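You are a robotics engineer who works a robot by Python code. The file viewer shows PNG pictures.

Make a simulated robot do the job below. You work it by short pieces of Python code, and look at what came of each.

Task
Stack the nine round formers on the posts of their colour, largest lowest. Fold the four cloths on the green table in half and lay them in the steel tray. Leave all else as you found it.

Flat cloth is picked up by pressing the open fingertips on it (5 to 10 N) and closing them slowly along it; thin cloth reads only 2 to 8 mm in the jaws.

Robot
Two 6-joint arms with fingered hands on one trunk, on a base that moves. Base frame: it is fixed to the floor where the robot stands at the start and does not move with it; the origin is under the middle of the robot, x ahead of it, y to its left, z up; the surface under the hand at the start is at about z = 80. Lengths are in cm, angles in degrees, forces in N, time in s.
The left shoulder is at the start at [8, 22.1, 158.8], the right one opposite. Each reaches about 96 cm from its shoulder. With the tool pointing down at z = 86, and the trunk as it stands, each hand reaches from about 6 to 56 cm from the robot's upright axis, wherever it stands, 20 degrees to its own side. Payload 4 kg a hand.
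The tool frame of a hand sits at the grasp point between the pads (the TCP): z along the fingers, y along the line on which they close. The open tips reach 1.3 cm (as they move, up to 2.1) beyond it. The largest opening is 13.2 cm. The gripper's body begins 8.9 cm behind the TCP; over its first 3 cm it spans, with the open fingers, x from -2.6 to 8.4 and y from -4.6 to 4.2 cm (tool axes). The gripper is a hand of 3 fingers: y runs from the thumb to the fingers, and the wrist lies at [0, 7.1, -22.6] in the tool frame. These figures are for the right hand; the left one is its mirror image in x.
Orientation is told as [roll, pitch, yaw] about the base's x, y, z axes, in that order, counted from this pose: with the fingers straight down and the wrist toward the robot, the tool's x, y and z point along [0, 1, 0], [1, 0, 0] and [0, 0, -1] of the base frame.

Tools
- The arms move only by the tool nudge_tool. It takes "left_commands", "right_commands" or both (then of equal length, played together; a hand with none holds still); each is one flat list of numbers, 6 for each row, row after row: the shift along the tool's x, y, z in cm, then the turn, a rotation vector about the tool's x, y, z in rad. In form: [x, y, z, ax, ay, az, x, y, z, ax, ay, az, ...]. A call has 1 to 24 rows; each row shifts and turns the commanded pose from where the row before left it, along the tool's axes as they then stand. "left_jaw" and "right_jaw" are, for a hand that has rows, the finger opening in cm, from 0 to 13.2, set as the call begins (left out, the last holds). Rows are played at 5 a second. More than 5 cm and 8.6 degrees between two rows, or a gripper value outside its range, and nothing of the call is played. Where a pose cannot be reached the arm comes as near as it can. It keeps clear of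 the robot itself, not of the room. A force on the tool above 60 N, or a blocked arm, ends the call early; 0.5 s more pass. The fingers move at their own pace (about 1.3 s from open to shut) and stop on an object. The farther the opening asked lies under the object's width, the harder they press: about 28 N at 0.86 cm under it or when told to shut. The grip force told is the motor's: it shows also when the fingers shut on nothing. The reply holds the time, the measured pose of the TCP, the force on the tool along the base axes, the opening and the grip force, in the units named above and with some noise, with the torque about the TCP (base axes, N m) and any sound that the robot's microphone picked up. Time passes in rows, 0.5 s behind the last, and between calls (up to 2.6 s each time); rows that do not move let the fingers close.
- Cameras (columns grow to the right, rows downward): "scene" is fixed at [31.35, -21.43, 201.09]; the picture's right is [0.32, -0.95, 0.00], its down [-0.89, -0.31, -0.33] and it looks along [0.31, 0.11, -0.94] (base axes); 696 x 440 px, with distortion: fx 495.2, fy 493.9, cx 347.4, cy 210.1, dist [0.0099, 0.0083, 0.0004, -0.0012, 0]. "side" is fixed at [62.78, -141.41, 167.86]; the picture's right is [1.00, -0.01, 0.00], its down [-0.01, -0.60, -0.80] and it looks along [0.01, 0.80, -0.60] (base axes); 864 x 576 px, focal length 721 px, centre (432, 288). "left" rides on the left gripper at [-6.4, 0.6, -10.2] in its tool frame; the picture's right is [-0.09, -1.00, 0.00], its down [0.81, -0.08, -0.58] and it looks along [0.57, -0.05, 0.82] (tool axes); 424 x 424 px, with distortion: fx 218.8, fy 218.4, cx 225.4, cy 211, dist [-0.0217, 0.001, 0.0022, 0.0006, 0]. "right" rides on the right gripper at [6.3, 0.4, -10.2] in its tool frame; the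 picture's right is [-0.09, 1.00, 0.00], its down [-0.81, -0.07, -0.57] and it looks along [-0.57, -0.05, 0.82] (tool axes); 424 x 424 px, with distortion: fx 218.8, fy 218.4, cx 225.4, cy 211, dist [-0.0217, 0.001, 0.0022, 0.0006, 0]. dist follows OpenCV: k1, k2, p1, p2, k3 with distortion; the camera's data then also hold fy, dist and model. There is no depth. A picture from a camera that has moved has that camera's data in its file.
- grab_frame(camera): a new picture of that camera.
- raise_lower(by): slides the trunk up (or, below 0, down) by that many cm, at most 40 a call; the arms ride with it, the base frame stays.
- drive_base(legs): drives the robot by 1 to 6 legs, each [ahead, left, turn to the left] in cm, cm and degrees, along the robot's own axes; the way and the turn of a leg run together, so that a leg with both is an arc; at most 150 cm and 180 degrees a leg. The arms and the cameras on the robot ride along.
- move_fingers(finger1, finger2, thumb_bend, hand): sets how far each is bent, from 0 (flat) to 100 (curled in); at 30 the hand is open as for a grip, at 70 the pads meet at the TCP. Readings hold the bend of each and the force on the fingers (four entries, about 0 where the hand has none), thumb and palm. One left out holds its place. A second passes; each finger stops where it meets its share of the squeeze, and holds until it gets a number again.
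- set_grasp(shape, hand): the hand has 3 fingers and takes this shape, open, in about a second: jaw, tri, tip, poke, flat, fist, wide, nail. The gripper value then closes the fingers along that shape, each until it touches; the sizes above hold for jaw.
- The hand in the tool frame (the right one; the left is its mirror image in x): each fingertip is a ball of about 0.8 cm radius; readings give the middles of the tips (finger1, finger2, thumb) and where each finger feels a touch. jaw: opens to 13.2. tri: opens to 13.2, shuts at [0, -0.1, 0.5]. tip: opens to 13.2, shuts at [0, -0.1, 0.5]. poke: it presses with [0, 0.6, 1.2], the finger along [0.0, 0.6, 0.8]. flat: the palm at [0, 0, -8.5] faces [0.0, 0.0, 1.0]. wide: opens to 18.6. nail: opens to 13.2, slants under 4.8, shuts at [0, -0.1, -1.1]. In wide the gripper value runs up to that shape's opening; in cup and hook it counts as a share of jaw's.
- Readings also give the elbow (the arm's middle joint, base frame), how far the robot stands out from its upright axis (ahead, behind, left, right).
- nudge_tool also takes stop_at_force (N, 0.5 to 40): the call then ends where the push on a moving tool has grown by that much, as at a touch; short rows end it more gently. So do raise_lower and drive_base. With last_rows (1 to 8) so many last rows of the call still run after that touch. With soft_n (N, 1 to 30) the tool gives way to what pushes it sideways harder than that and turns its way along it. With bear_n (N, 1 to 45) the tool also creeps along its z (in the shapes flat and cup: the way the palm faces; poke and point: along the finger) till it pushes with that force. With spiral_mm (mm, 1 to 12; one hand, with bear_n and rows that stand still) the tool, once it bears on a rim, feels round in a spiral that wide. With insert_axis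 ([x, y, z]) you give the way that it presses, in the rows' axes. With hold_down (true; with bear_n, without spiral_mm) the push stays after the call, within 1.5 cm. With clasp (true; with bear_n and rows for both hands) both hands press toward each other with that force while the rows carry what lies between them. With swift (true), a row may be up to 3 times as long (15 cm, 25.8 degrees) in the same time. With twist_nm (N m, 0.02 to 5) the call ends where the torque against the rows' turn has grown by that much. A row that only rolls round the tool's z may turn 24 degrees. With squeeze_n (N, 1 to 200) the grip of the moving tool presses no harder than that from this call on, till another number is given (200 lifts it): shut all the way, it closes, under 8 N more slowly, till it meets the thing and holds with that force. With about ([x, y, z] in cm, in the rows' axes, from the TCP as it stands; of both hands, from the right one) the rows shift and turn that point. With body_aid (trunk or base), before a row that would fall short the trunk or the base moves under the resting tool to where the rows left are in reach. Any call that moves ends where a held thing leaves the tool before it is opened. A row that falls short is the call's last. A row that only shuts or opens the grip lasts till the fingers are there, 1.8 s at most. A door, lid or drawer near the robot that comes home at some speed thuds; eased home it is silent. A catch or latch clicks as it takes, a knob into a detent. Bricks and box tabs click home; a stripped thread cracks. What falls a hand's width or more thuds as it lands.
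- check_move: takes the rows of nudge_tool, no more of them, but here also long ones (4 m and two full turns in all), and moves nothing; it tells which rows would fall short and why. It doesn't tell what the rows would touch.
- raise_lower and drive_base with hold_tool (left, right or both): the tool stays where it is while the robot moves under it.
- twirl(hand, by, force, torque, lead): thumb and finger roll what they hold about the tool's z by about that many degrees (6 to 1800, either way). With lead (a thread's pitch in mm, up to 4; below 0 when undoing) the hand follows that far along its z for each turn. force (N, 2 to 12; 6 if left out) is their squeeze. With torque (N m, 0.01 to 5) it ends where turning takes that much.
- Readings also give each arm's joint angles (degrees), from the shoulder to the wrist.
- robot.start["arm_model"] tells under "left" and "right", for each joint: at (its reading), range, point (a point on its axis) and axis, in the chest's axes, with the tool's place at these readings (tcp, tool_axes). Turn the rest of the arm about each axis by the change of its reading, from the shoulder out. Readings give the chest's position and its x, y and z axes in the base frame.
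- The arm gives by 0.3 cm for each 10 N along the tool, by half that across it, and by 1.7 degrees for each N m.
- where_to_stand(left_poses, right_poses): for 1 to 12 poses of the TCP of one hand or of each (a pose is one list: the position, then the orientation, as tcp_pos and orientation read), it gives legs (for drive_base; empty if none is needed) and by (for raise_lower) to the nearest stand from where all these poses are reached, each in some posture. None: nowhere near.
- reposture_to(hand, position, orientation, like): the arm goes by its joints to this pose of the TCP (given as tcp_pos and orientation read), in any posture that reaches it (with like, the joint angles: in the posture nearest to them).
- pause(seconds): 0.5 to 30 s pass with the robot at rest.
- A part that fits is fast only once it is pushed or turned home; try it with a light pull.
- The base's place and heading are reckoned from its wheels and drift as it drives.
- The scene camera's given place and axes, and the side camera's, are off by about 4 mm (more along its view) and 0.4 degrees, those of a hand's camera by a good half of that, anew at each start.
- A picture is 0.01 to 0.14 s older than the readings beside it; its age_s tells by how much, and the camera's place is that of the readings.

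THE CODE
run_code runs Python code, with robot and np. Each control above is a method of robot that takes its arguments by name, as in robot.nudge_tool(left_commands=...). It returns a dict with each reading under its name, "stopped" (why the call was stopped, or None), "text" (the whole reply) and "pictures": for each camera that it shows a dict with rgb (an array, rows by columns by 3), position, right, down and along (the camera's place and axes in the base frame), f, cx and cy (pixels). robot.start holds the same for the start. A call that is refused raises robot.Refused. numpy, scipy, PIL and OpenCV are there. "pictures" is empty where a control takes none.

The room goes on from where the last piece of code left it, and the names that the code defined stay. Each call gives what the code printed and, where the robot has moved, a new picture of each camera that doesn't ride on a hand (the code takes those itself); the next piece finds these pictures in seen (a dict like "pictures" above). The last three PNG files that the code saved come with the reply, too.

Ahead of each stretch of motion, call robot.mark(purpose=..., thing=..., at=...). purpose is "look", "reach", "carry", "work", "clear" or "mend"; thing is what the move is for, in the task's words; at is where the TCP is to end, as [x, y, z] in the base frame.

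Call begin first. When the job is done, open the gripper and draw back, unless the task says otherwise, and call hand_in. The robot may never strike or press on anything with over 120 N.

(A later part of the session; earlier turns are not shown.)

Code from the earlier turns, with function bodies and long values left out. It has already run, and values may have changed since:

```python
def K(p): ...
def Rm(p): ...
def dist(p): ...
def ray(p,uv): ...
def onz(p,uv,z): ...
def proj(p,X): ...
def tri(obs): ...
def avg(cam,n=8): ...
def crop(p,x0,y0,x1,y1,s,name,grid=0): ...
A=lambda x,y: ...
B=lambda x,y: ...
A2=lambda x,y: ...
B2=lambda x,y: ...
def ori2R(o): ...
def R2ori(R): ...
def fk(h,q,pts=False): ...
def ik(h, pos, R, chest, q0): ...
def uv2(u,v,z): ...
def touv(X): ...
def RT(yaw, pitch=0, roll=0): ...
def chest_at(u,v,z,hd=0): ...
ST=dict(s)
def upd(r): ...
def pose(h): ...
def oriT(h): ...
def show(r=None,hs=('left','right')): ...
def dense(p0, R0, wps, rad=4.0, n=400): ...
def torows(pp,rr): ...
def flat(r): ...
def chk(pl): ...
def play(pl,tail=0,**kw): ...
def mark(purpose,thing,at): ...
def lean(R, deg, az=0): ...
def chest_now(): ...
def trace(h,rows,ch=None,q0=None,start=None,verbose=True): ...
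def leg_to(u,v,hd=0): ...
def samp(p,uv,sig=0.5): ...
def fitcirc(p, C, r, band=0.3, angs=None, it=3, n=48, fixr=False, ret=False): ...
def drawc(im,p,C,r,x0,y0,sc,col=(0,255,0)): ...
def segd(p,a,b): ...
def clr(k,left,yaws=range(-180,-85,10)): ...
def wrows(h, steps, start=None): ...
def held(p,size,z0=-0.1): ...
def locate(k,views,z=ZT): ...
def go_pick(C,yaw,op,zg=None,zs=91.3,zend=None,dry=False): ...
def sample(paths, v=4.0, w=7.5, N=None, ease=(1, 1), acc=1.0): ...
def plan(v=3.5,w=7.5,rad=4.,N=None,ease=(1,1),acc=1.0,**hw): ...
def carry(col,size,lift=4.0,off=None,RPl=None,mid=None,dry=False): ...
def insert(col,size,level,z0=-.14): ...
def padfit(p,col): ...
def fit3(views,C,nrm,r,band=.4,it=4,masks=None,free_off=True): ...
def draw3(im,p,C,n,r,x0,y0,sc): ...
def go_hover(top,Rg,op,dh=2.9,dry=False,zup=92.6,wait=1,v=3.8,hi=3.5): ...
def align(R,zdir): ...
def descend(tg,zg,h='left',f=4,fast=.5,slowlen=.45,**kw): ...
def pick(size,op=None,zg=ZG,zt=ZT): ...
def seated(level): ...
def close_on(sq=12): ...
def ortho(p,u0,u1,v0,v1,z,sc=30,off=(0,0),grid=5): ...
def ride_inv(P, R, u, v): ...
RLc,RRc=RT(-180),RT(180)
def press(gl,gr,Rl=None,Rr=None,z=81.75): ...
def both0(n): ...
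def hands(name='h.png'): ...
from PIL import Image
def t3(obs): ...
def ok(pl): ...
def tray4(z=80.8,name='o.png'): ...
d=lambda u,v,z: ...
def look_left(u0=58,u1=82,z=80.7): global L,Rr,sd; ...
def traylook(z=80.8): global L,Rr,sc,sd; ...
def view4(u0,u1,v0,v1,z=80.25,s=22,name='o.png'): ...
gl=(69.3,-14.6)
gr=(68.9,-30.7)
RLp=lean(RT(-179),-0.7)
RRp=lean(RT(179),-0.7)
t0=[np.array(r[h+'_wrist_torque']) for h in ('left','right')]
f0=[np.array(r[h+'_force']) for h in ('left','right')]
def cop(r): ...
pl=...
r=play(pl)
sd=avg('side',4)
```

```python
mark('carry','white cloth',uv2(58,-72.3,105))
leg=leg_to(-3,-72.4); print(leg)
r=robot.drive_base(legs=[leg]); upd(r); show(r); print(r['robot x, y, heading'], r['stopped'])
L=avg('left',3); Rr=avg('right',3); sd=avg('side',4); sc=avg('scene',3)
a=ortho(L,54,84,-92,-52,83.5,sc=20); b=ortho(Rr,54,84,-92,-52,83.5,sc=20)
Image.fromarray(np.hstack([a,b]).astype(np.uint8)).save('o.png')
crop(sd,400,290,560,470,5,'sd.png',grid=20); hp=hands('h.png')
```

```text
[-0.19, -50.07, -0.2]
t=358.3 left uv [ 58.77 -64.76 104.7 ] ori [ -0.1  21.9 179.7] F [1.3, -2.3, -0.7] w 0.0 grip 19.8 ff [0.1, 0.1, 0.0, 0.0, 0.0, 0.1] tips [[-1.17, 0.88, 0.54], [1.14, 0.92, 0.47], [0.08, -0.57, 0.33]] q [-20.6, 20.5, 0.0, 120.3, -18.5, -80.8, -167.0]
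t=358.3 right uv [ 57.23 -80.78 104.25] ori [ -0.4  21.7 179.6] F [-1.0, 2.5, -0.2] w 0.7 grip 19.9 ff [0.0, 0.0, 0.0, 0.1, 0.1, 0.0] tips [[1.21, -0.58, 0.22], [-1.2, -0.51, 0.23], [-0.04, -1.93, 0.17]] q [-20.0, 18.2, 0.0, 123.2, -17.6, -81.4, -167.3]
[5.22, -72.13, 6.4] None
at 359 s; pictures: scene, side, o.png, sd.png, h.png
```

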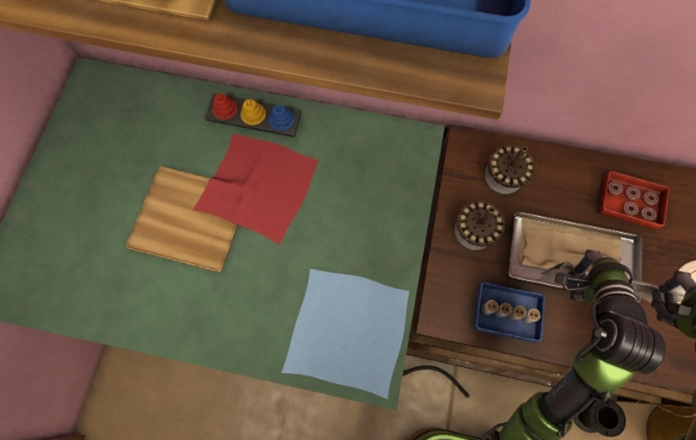

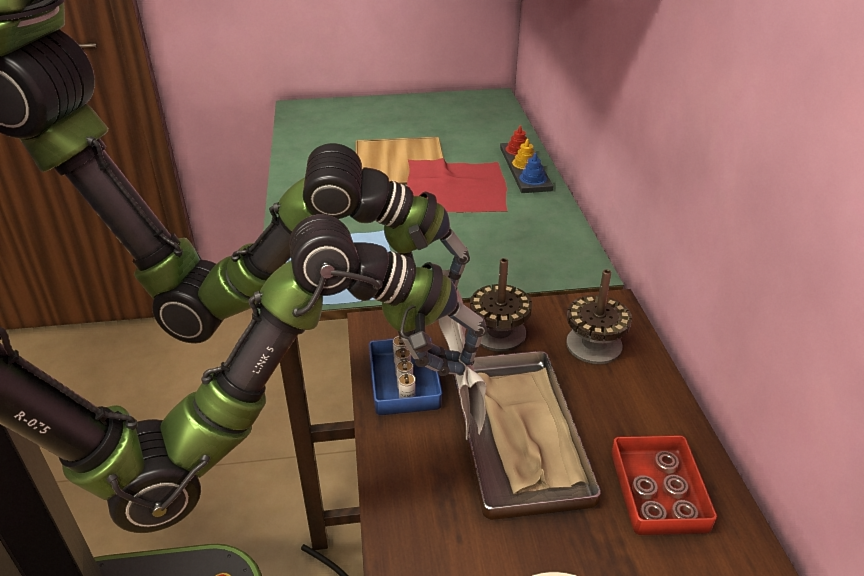

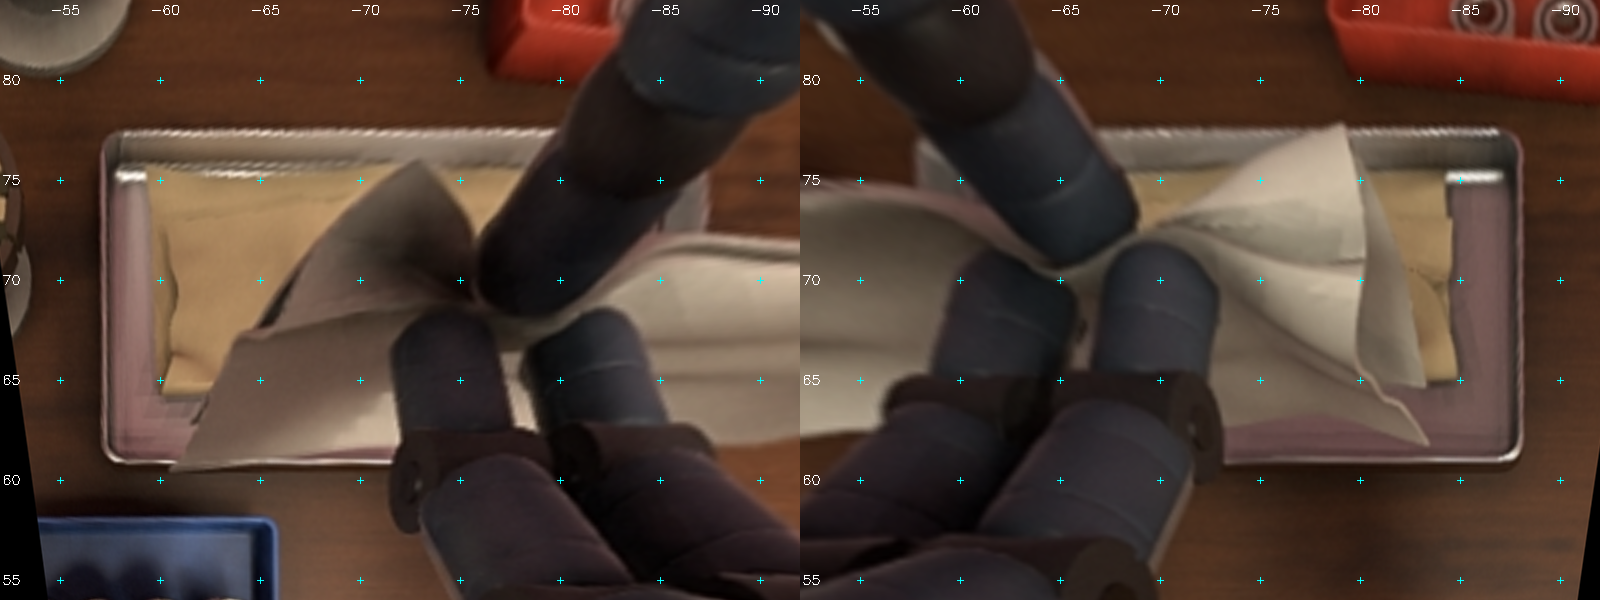

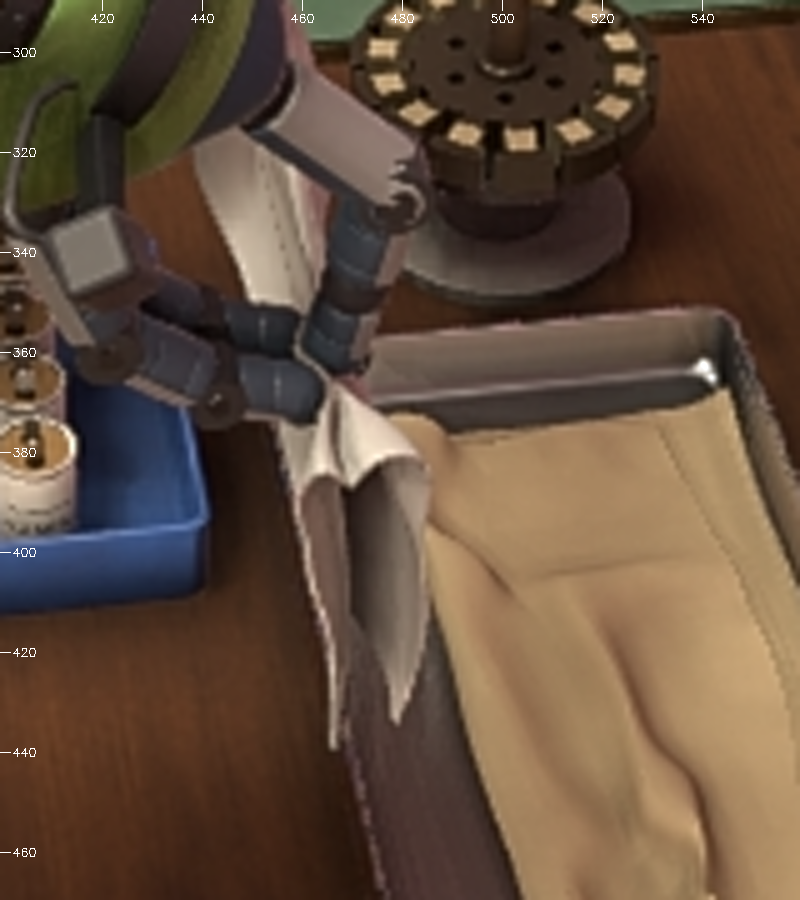

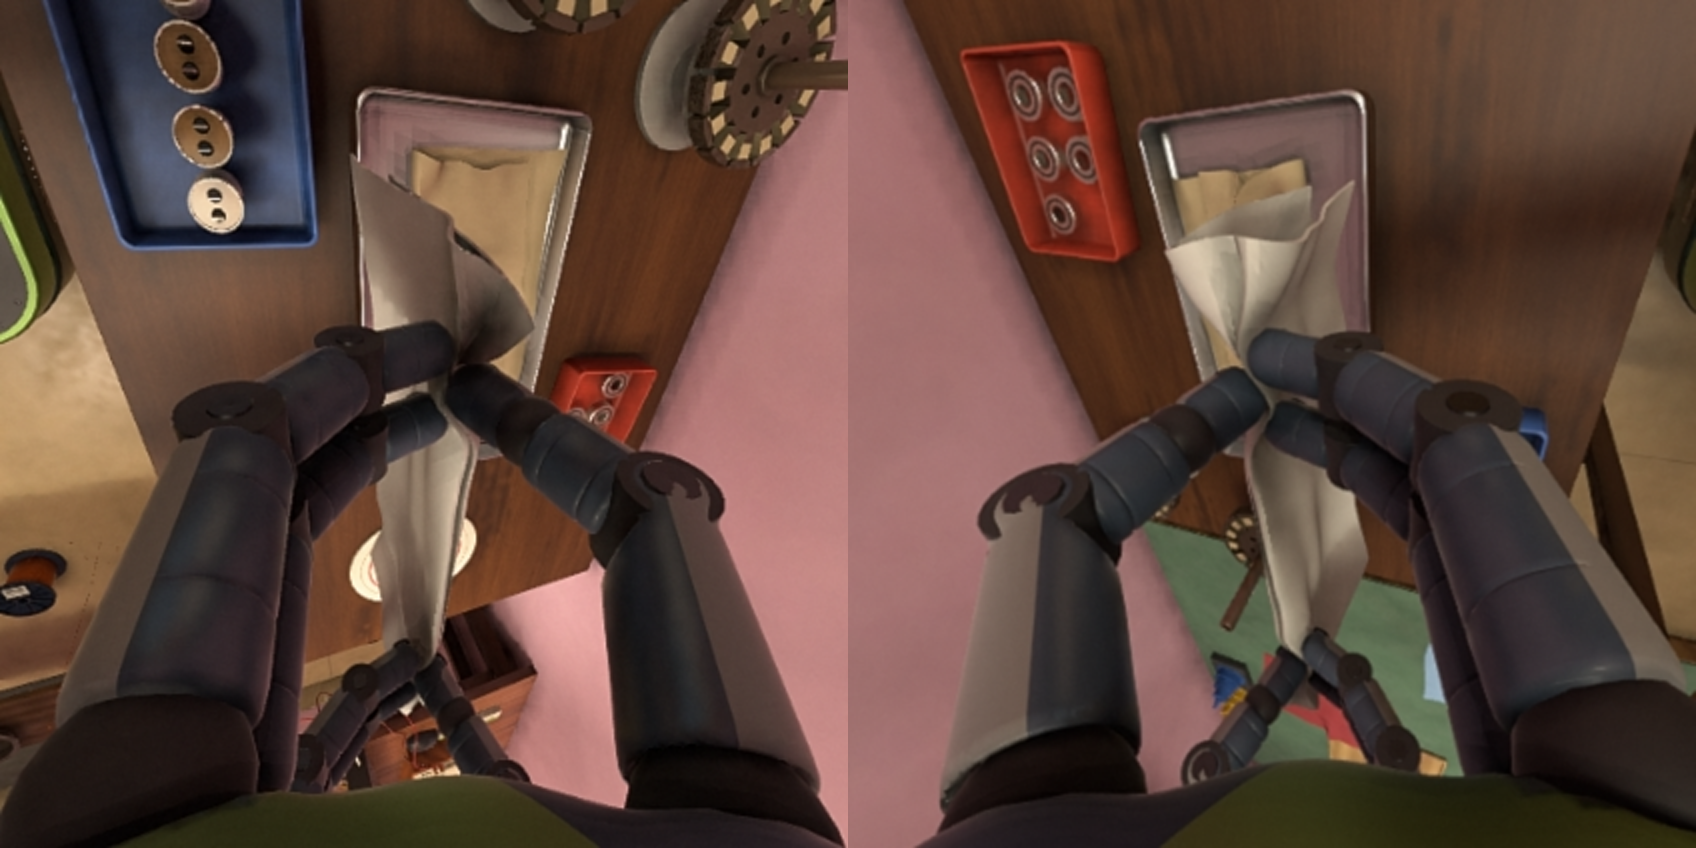

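```python
print('NR',t3([(sd,(466.3,439)),(Rr,(251,91))]))
print('FR',t3([(sd,(479,434)),(Rr,(231.5,93))]))
for h in ('left','right'):
    p,R=pose(h); t=np.array(ST[h+'_fingertips']); c=(t[0]+t[1])/4+t[2]/2
    print(h,np.round(touv(p+R@c),2),np.round(c,2))
for nm,px in [('NL',(176,77.5)),('FL',(195,88))]:
    for z in (92,93,94):
        X=np.array(onz(L,px,z)).ravel()
        if len(X)==2: X=np.r_[X,z]
        print(nm,z,np.round(touv(X),1),np.round(proj(sc,X),1),np.round(proj(Rr,X),1))
crop(sc,530,240,680,320,8,'sc.png',grid=10)
```

```text
NR (array([ 58.7, -84.7,  94. ]), [array([ 0.6, -0.3]), array([ 1.1, -0.3])])
FR (array([ 60.3, -84.7,  94.7]), [array([-0.2,  0.1]), array([-0.3,  0.1])])
left [ 58.77 -64.79 104.25] [0.03 0.17 0.42]
right [ 58.45 -80.77 104.52] [-0.02 -1.24  0.2 ]
NL 92 [ 58.8 -60.   92. ] [529.9 277.5] [259.8 269.8]
NL 93 [ 58.6 -59.9  93. ] [531.  277.4] [259.4 275.5]
NL 94 [ 58.5 -59.8  94. ] [532.2 277.3] [259.  281.5]
FL 92 [ 60.6 -60.7  92. ] [533.9 270.8] [248.9 264. ]
FL 93 [ 60.3 -60.6  93. ] [534.9 270.9] [248.7 269.9]
FL 94 [ 60.  -60.5  94. ] [535.9 271.1] [248.6 276. ]
at 359 s; pictures: sc.png
```

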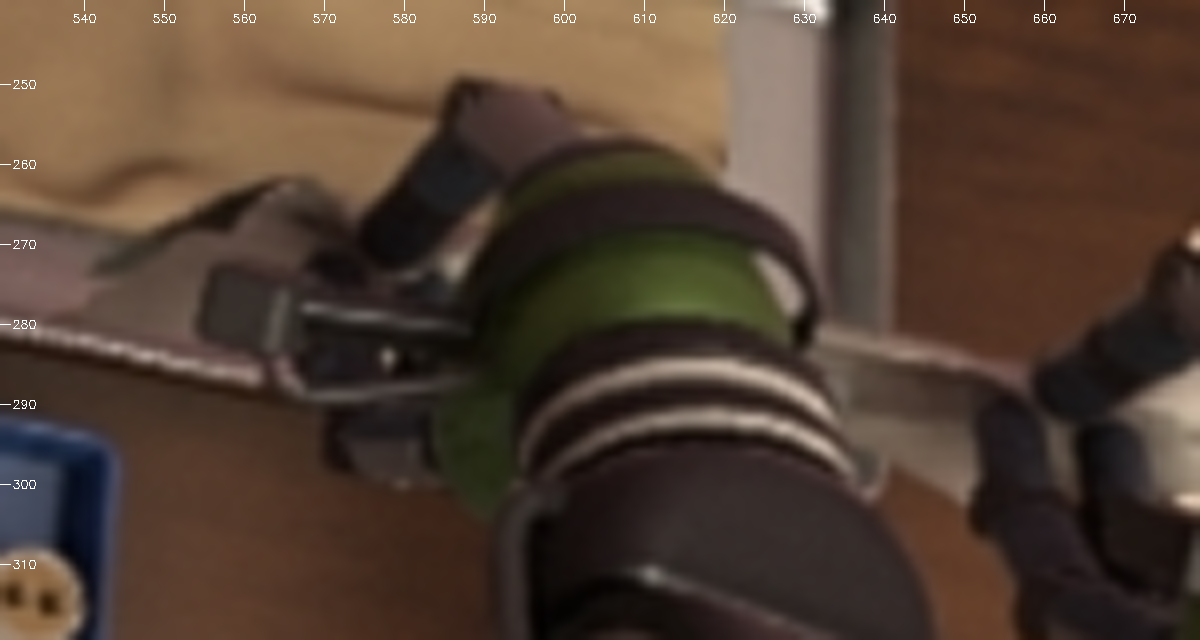

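```python
def pinch_off(h):
    t=np.array(ST[h+'_fingertips']); c=(t[0]+t[1])/4+t[2]/2; c[0]=0; return c
def pw(h,u,v,z,ang):
    R=lean(RLc if h=='left' else RRc,ang)
    return (uv2(u,v,z)-R@pinch_off(h),R)
def lay_plan(pts,vl,vr,v=1.3,rad=2.0):
    return plan(v=v,rad=rad,left=[pw('left',u,vl,z,a) for u,z,a in pts],right=[pw('right',u,vr,z,a) for u,z,a in pts])
vL,vR=-64.95,-80.65
mark('carry','white cloth',uv2(66,-72.8,85))
pl=lay_plan([(70,101.5,24),(74.8,95.5,25)],vL,vR,v=2.6,rad=4)
assert ok(pl); r=play(pl); show(r)
sd=avg('side',2); crop(sd,480,320,680,520,4,'sd0.png',grid=20)
pl=lay_plan([(74.5,91.7,25),(71.5,89.6,24),(66.0,84.8,22)],vL,vR,v=1.2)
print(len(pl['left'])); assert ok(pl); r=play(pl); show(r)
traylook(81.2)
```

```text
t=361.4 left uv [ 74.74 -64.87  95.99] ori [ -0.1  24.7 179.8] F [1.0, -1.0, -0.1] w 0.0 grip 19.8 ff [0.1, 0.0, 0.0, 0.0, 0.1, 0.0] tips [[-1.17, 0.88, 0.54], [1.14, 0.92, 0.47], [0.08, -0.57, 0.33]] q [-15.3, 31.7, 0.0, 83.0, -17.9, -52.0, -162.2]
t=361.4 right uv [ 73.58 -80.61  95.16] ori [ -0.1  24.9 179.8] F [-1.1, -0.3, -0.2] w 0.7 grip 20.5 ff [0.0, 0.1, 0.0, 0.1, 0.1, 0.0] tips [[1.21, -0.58, 0.22], [-1.2, -0.51, 0.23], [-0.04, -1.93, 0.17]] q [-14.7, 29.3, 0.0, 85.5, -16.9, -51.7, -163.0]
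14
t=365.0 left uv [ 66.14 -65.01  85.22] ori [   0.    22.5 -179.8] F [1.6, -0.3, -0.6] w 0.0 grip 20.0 ff [0.0, 0.0, 0.0, 0.1, 0.0, 0.1] tips [[-1.17, 0.88, 0.54], [1.14, 0.92, 0.47], [0.08, -0.57, 0.33]] q [-18.0, 16.4, 0.0, 89.3, -22.9, -46.6, -155.1]
t=365.0 right uv [ 64.79 -80.66  84.5 ] ori [  -0.2   22.3 -179.7] F [-0.9, 0.4, -0.7] w 0.68 grip 20.1 ff [0.0, 0.0, 0.1, 0.1, 0.0, 0.1] tips [[1.21, -0.58, 0.22], [-1.2, -0.51, 0.23], [-0.04, -1.93, 0.17]] q [-16.9, 13.9, 0.0, 91.7, -20.2, -45.9, -157.9]
at 365 s; pictures: scene, side, sd0.png, o.png, sd.png
```

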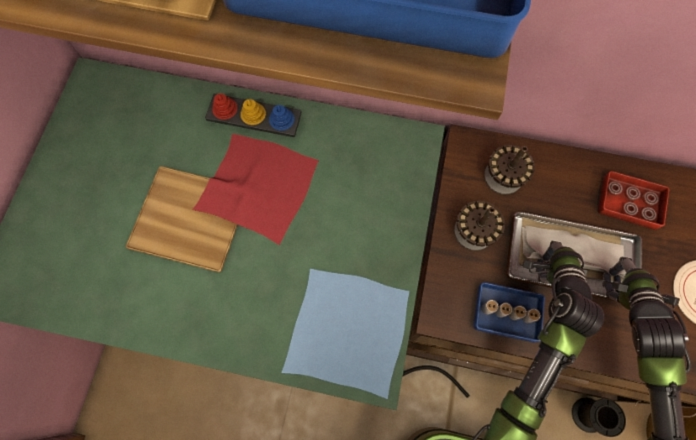

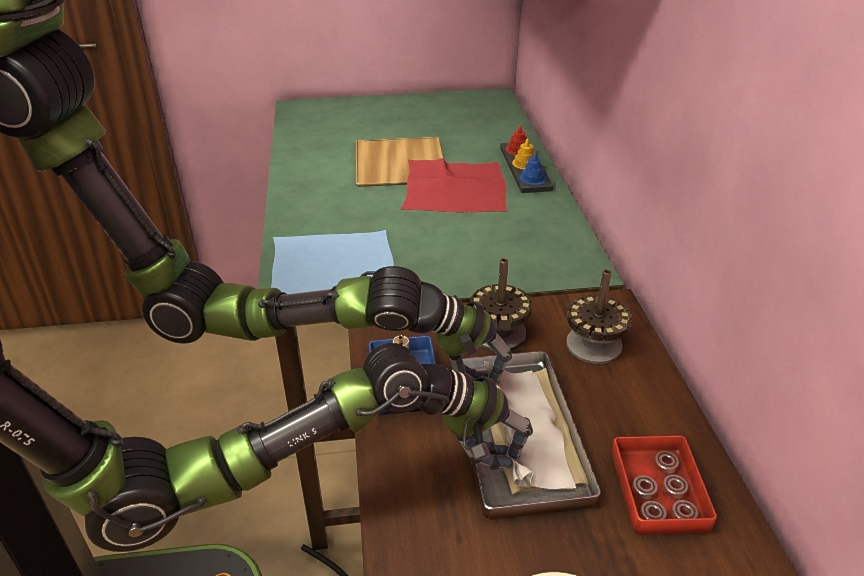

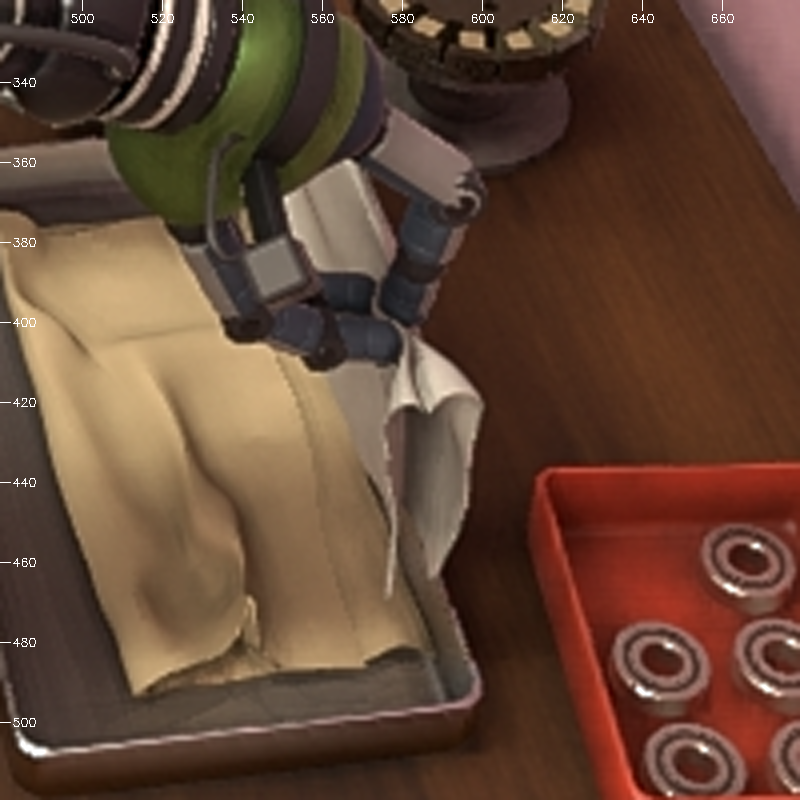

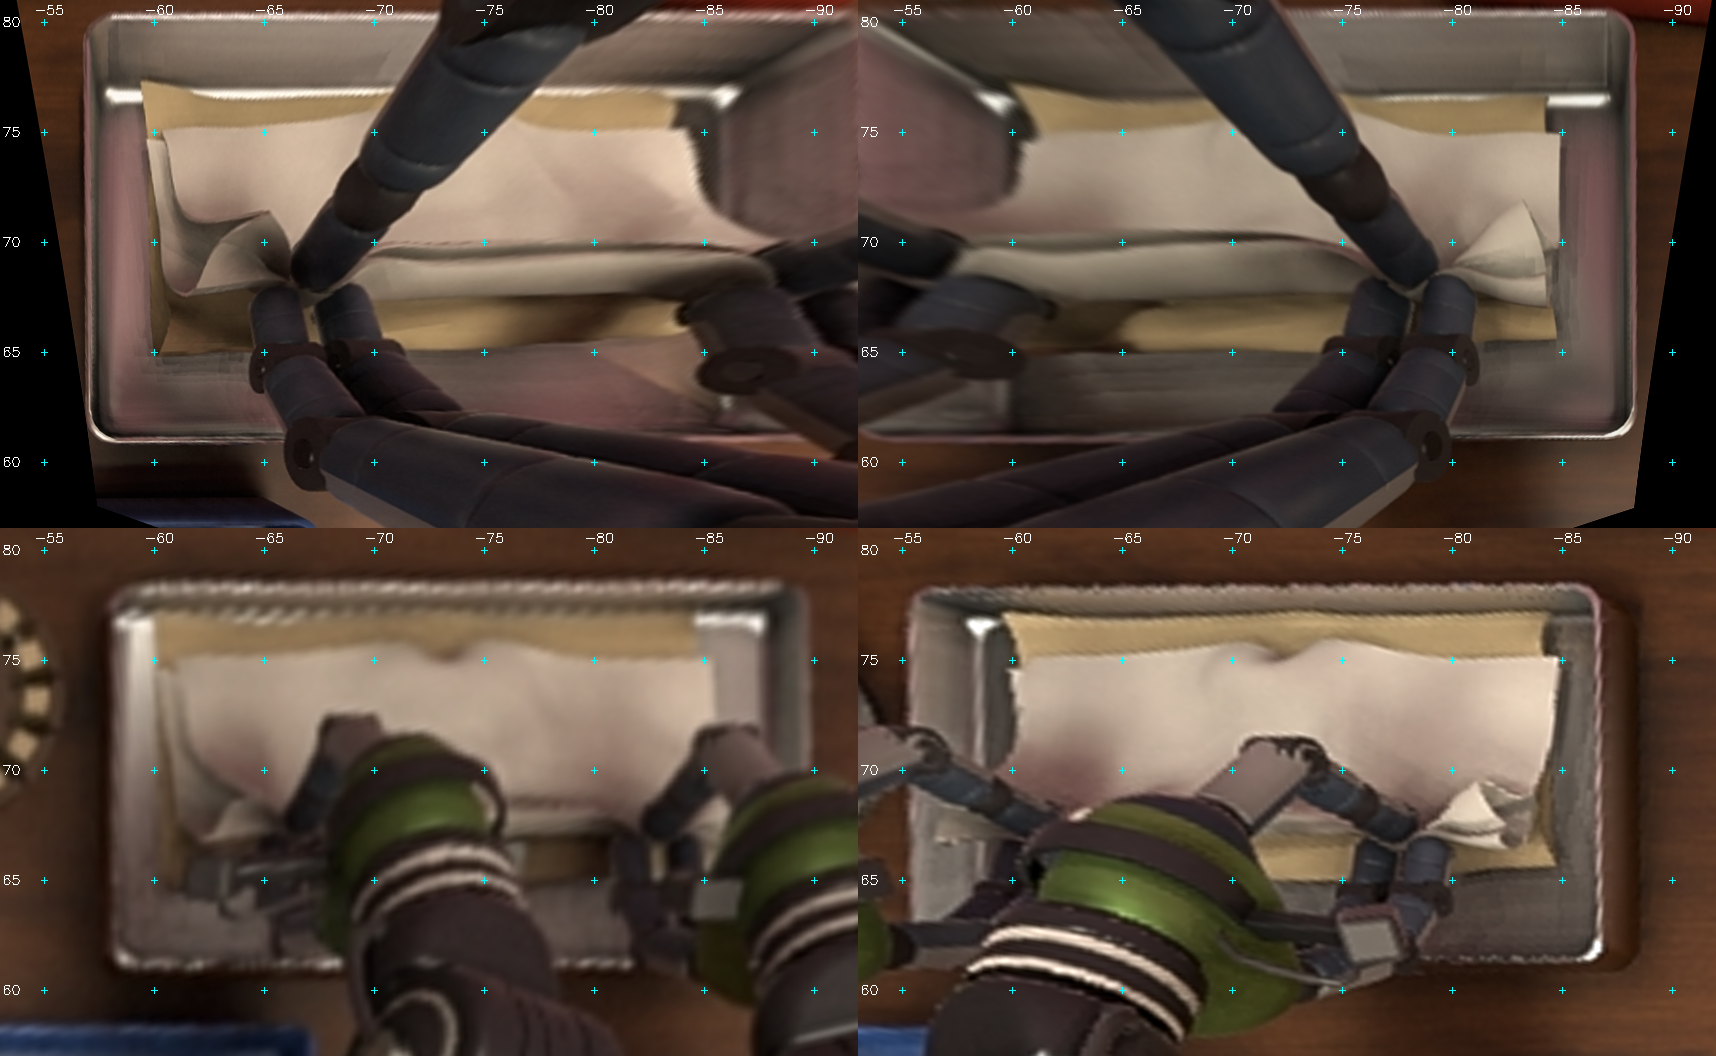

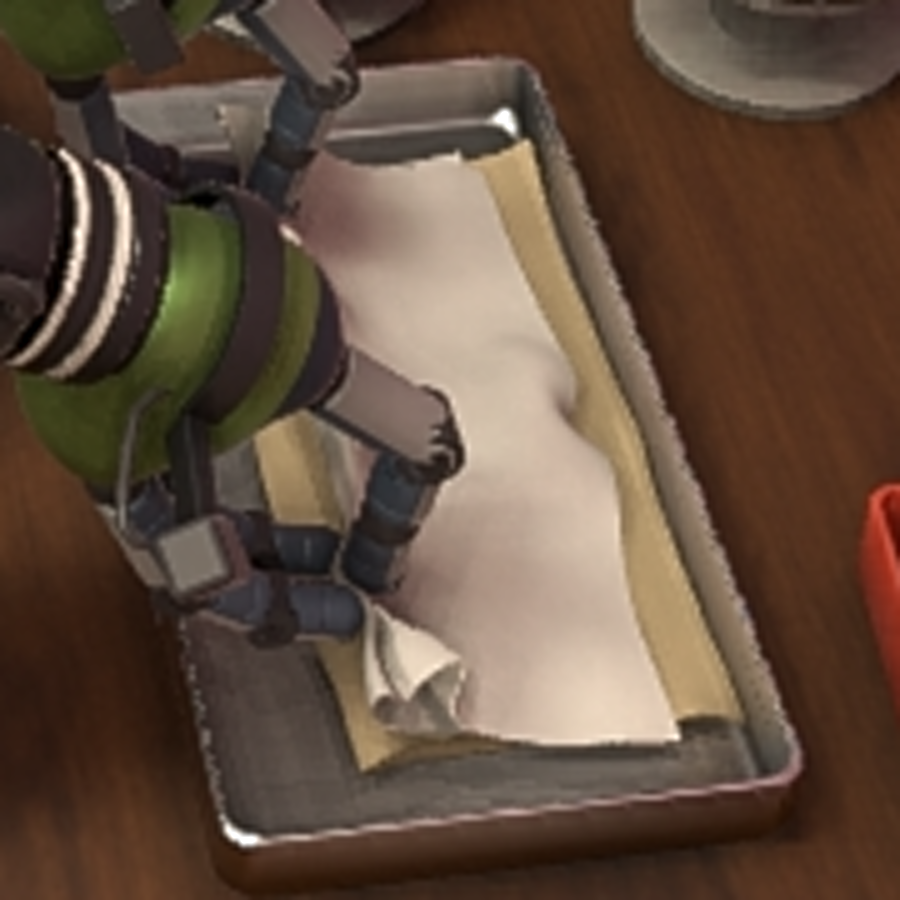

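```python
crop(sd,505,440,600,505,10,'sd0.png')
mark('clear','white cloth',uv2(60,-72.8,97))
pL=touv(pose('left')[0]); pR=touv(pose('right')[0])
bu,bv=touv(np.r_[ST['robot x, y, heading'][:2],0])[:2]
pl=plan(v=2.4,rad=3,left=[(uv2(pL[0]-0.4,vL,89),None),(uv2(60,bv+8,96),lean(RLc,12))],right=[(uv2(pR[0]-0.2,vR,88.5),None),(uv2(60,bv-8,96),lean(RRc,12))])
for h in pl: pl[h]=np.vstack([np.zeros((2,6)),np.array(pl[h]).reshape(-1,6)])
r=play(pl,left_jaw=3.4,right_jaw=3.4); show(r)
traylook(81.2)
```

```text
t=368.2 left uv [ 59.99 -64.24  96.  ] ori [  0.   11.8 180. ] F [0.6, 0.1, -1.4] w 3.56 grip 0.2 ff [0.0, 0.0, 0.1, 0.1, 0.1, 0.1] tips [[-1.22, 2.55, 0.53], [1.2, 2.47, 0.48], [0.01, -2.62, 0.38]] q [-18.0, 19.6, 0.0, 108.3, -14.6, -77.8, -165.3]
t=368.2 right uv [ 60.07 -80.17  96.05] ori [  0.4  11.8 180. ] F [-0.2, 0.0, -1.0] w 3.38 grip 0.0 ff [0.1, 0.0, 0.0, 0.0, 0.0, 0.0] tips [[1.21, 2.57, 0.47], [-1.21, 2.53, 0.51], [-0.01, -2.57, 0.3]] q [-18.3, 20.0, 0.0, 107.8, -14.7, -77.7, -165.8]
at 368 s; pictures: scene, side, sd0.png, o.png, sd.png
```

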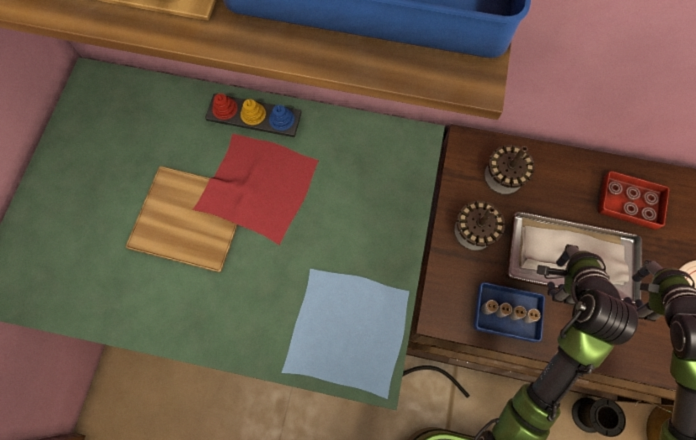

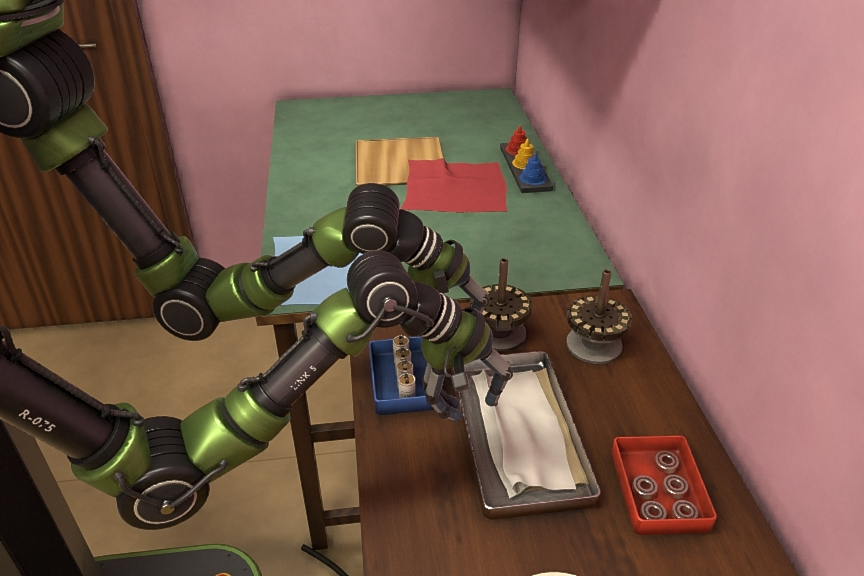

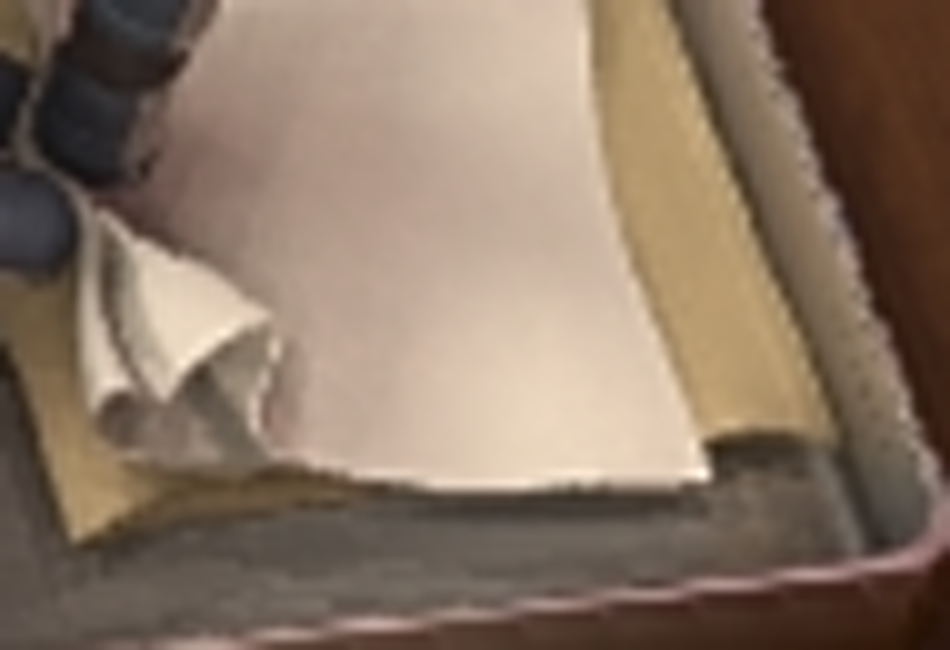

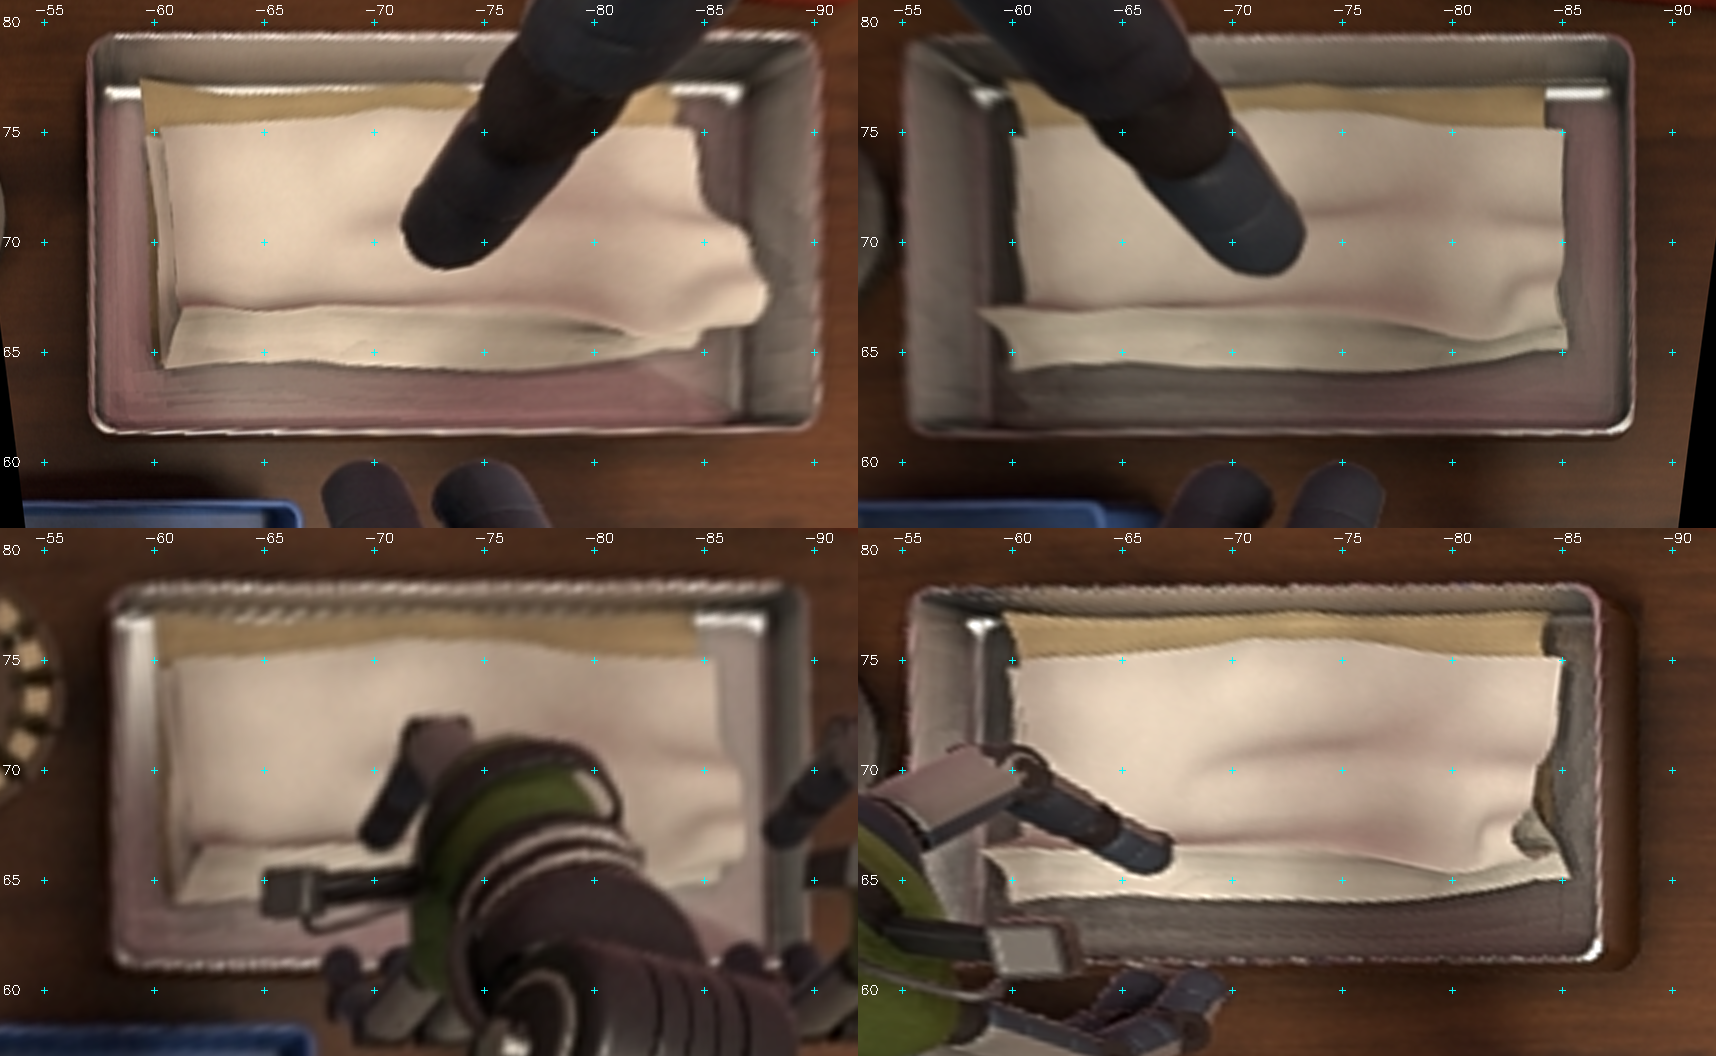

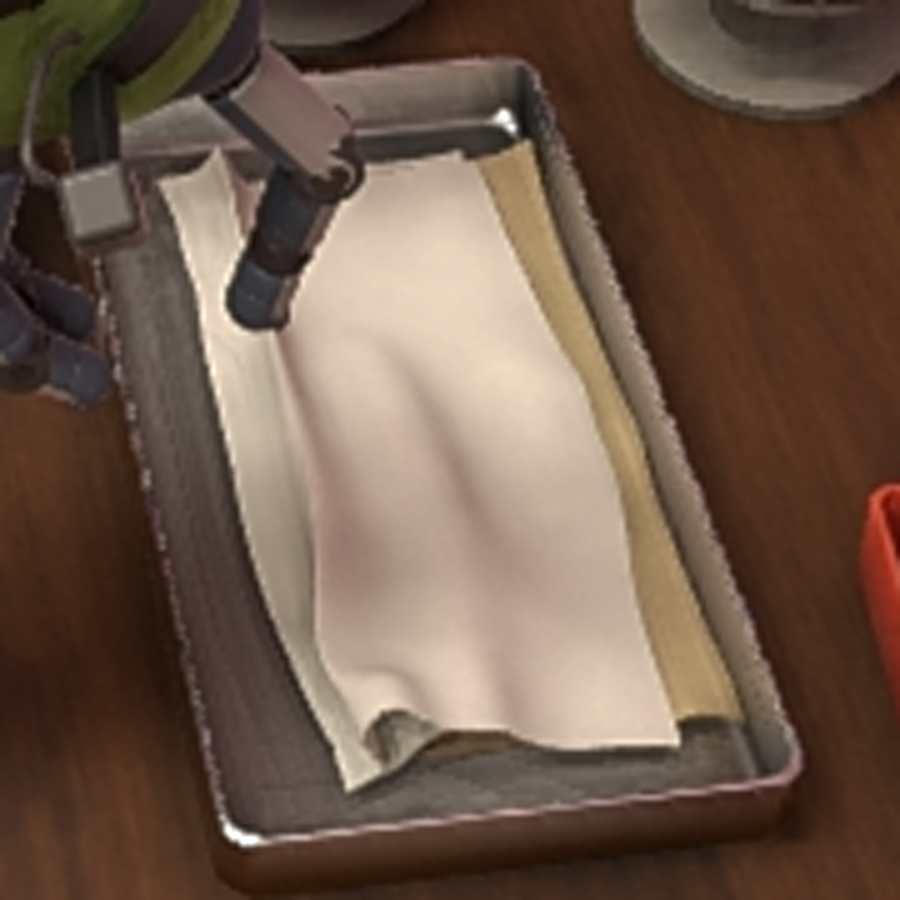

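```python
mark('reach','blue cloth',uv2(40.4,-22.5,86))
pl=plan(v=3.0,left=[(uv2(42,bv+8,97),lean(RT(-179),3))],right=[(uv2(42,bv-8,97),lean(RT(179),3))])
assert ok(pl)
r=play(pl,left_jaw=4.8,right_jaw=4.8)
leg=leg_to(-3,-22.4); print(leg)
r=robot.drive_base(legs=[leg]); upd(r); show(r); print(r['robot x, y, heading'], r['stopped'])
L=avg('left',3); Rr=avg('right',3); sc=avg('scene',3); sd=avg('side',3)
view4(24,57,-40,-5)
crop(sd,440,340,620,520,5,'sd.png')
```

```text
[0.1, 49.85, 0.3]
t=373.8 left uv [ 41.67 -14.2   96.98] ori [   0.1    3.1 -178.4] F [0.3, 0.8, -0.4] w 4.89 grip 0.1 ff [0.0, 0.0, 0.0, 0.0, 0.0, 0.0] tips [[-1.19, 3.21, 0.45], [1.23, 3.25, 0.48], [0.13, -3.29, 0.4]] q [-26.4, 4.6, 0.0, 134.7, -18.7, -99.0, -162.1]
t=373.8 right uv [ 41.83 -30.23  96.98] ori [ -0.1   3.2 179.6] F [-0.5, -0.2, -0.6] w 4.76 grip 0.0 ff [0.1, 0.1, 0.0, 0.0, 0.1, 0.1] tips [[1.23, 3.19, 0.42], [-1.2, 3.14, 0.5], [-0.01, -3.3, 0.39]] q [-26.2, 4.6, 0.0, 134.7, -18.3, -98.8, -162.5]
[-0.69, -22.67, 7.0] None
at 374 s; pictures: scene, side, o.png, sd.png
```

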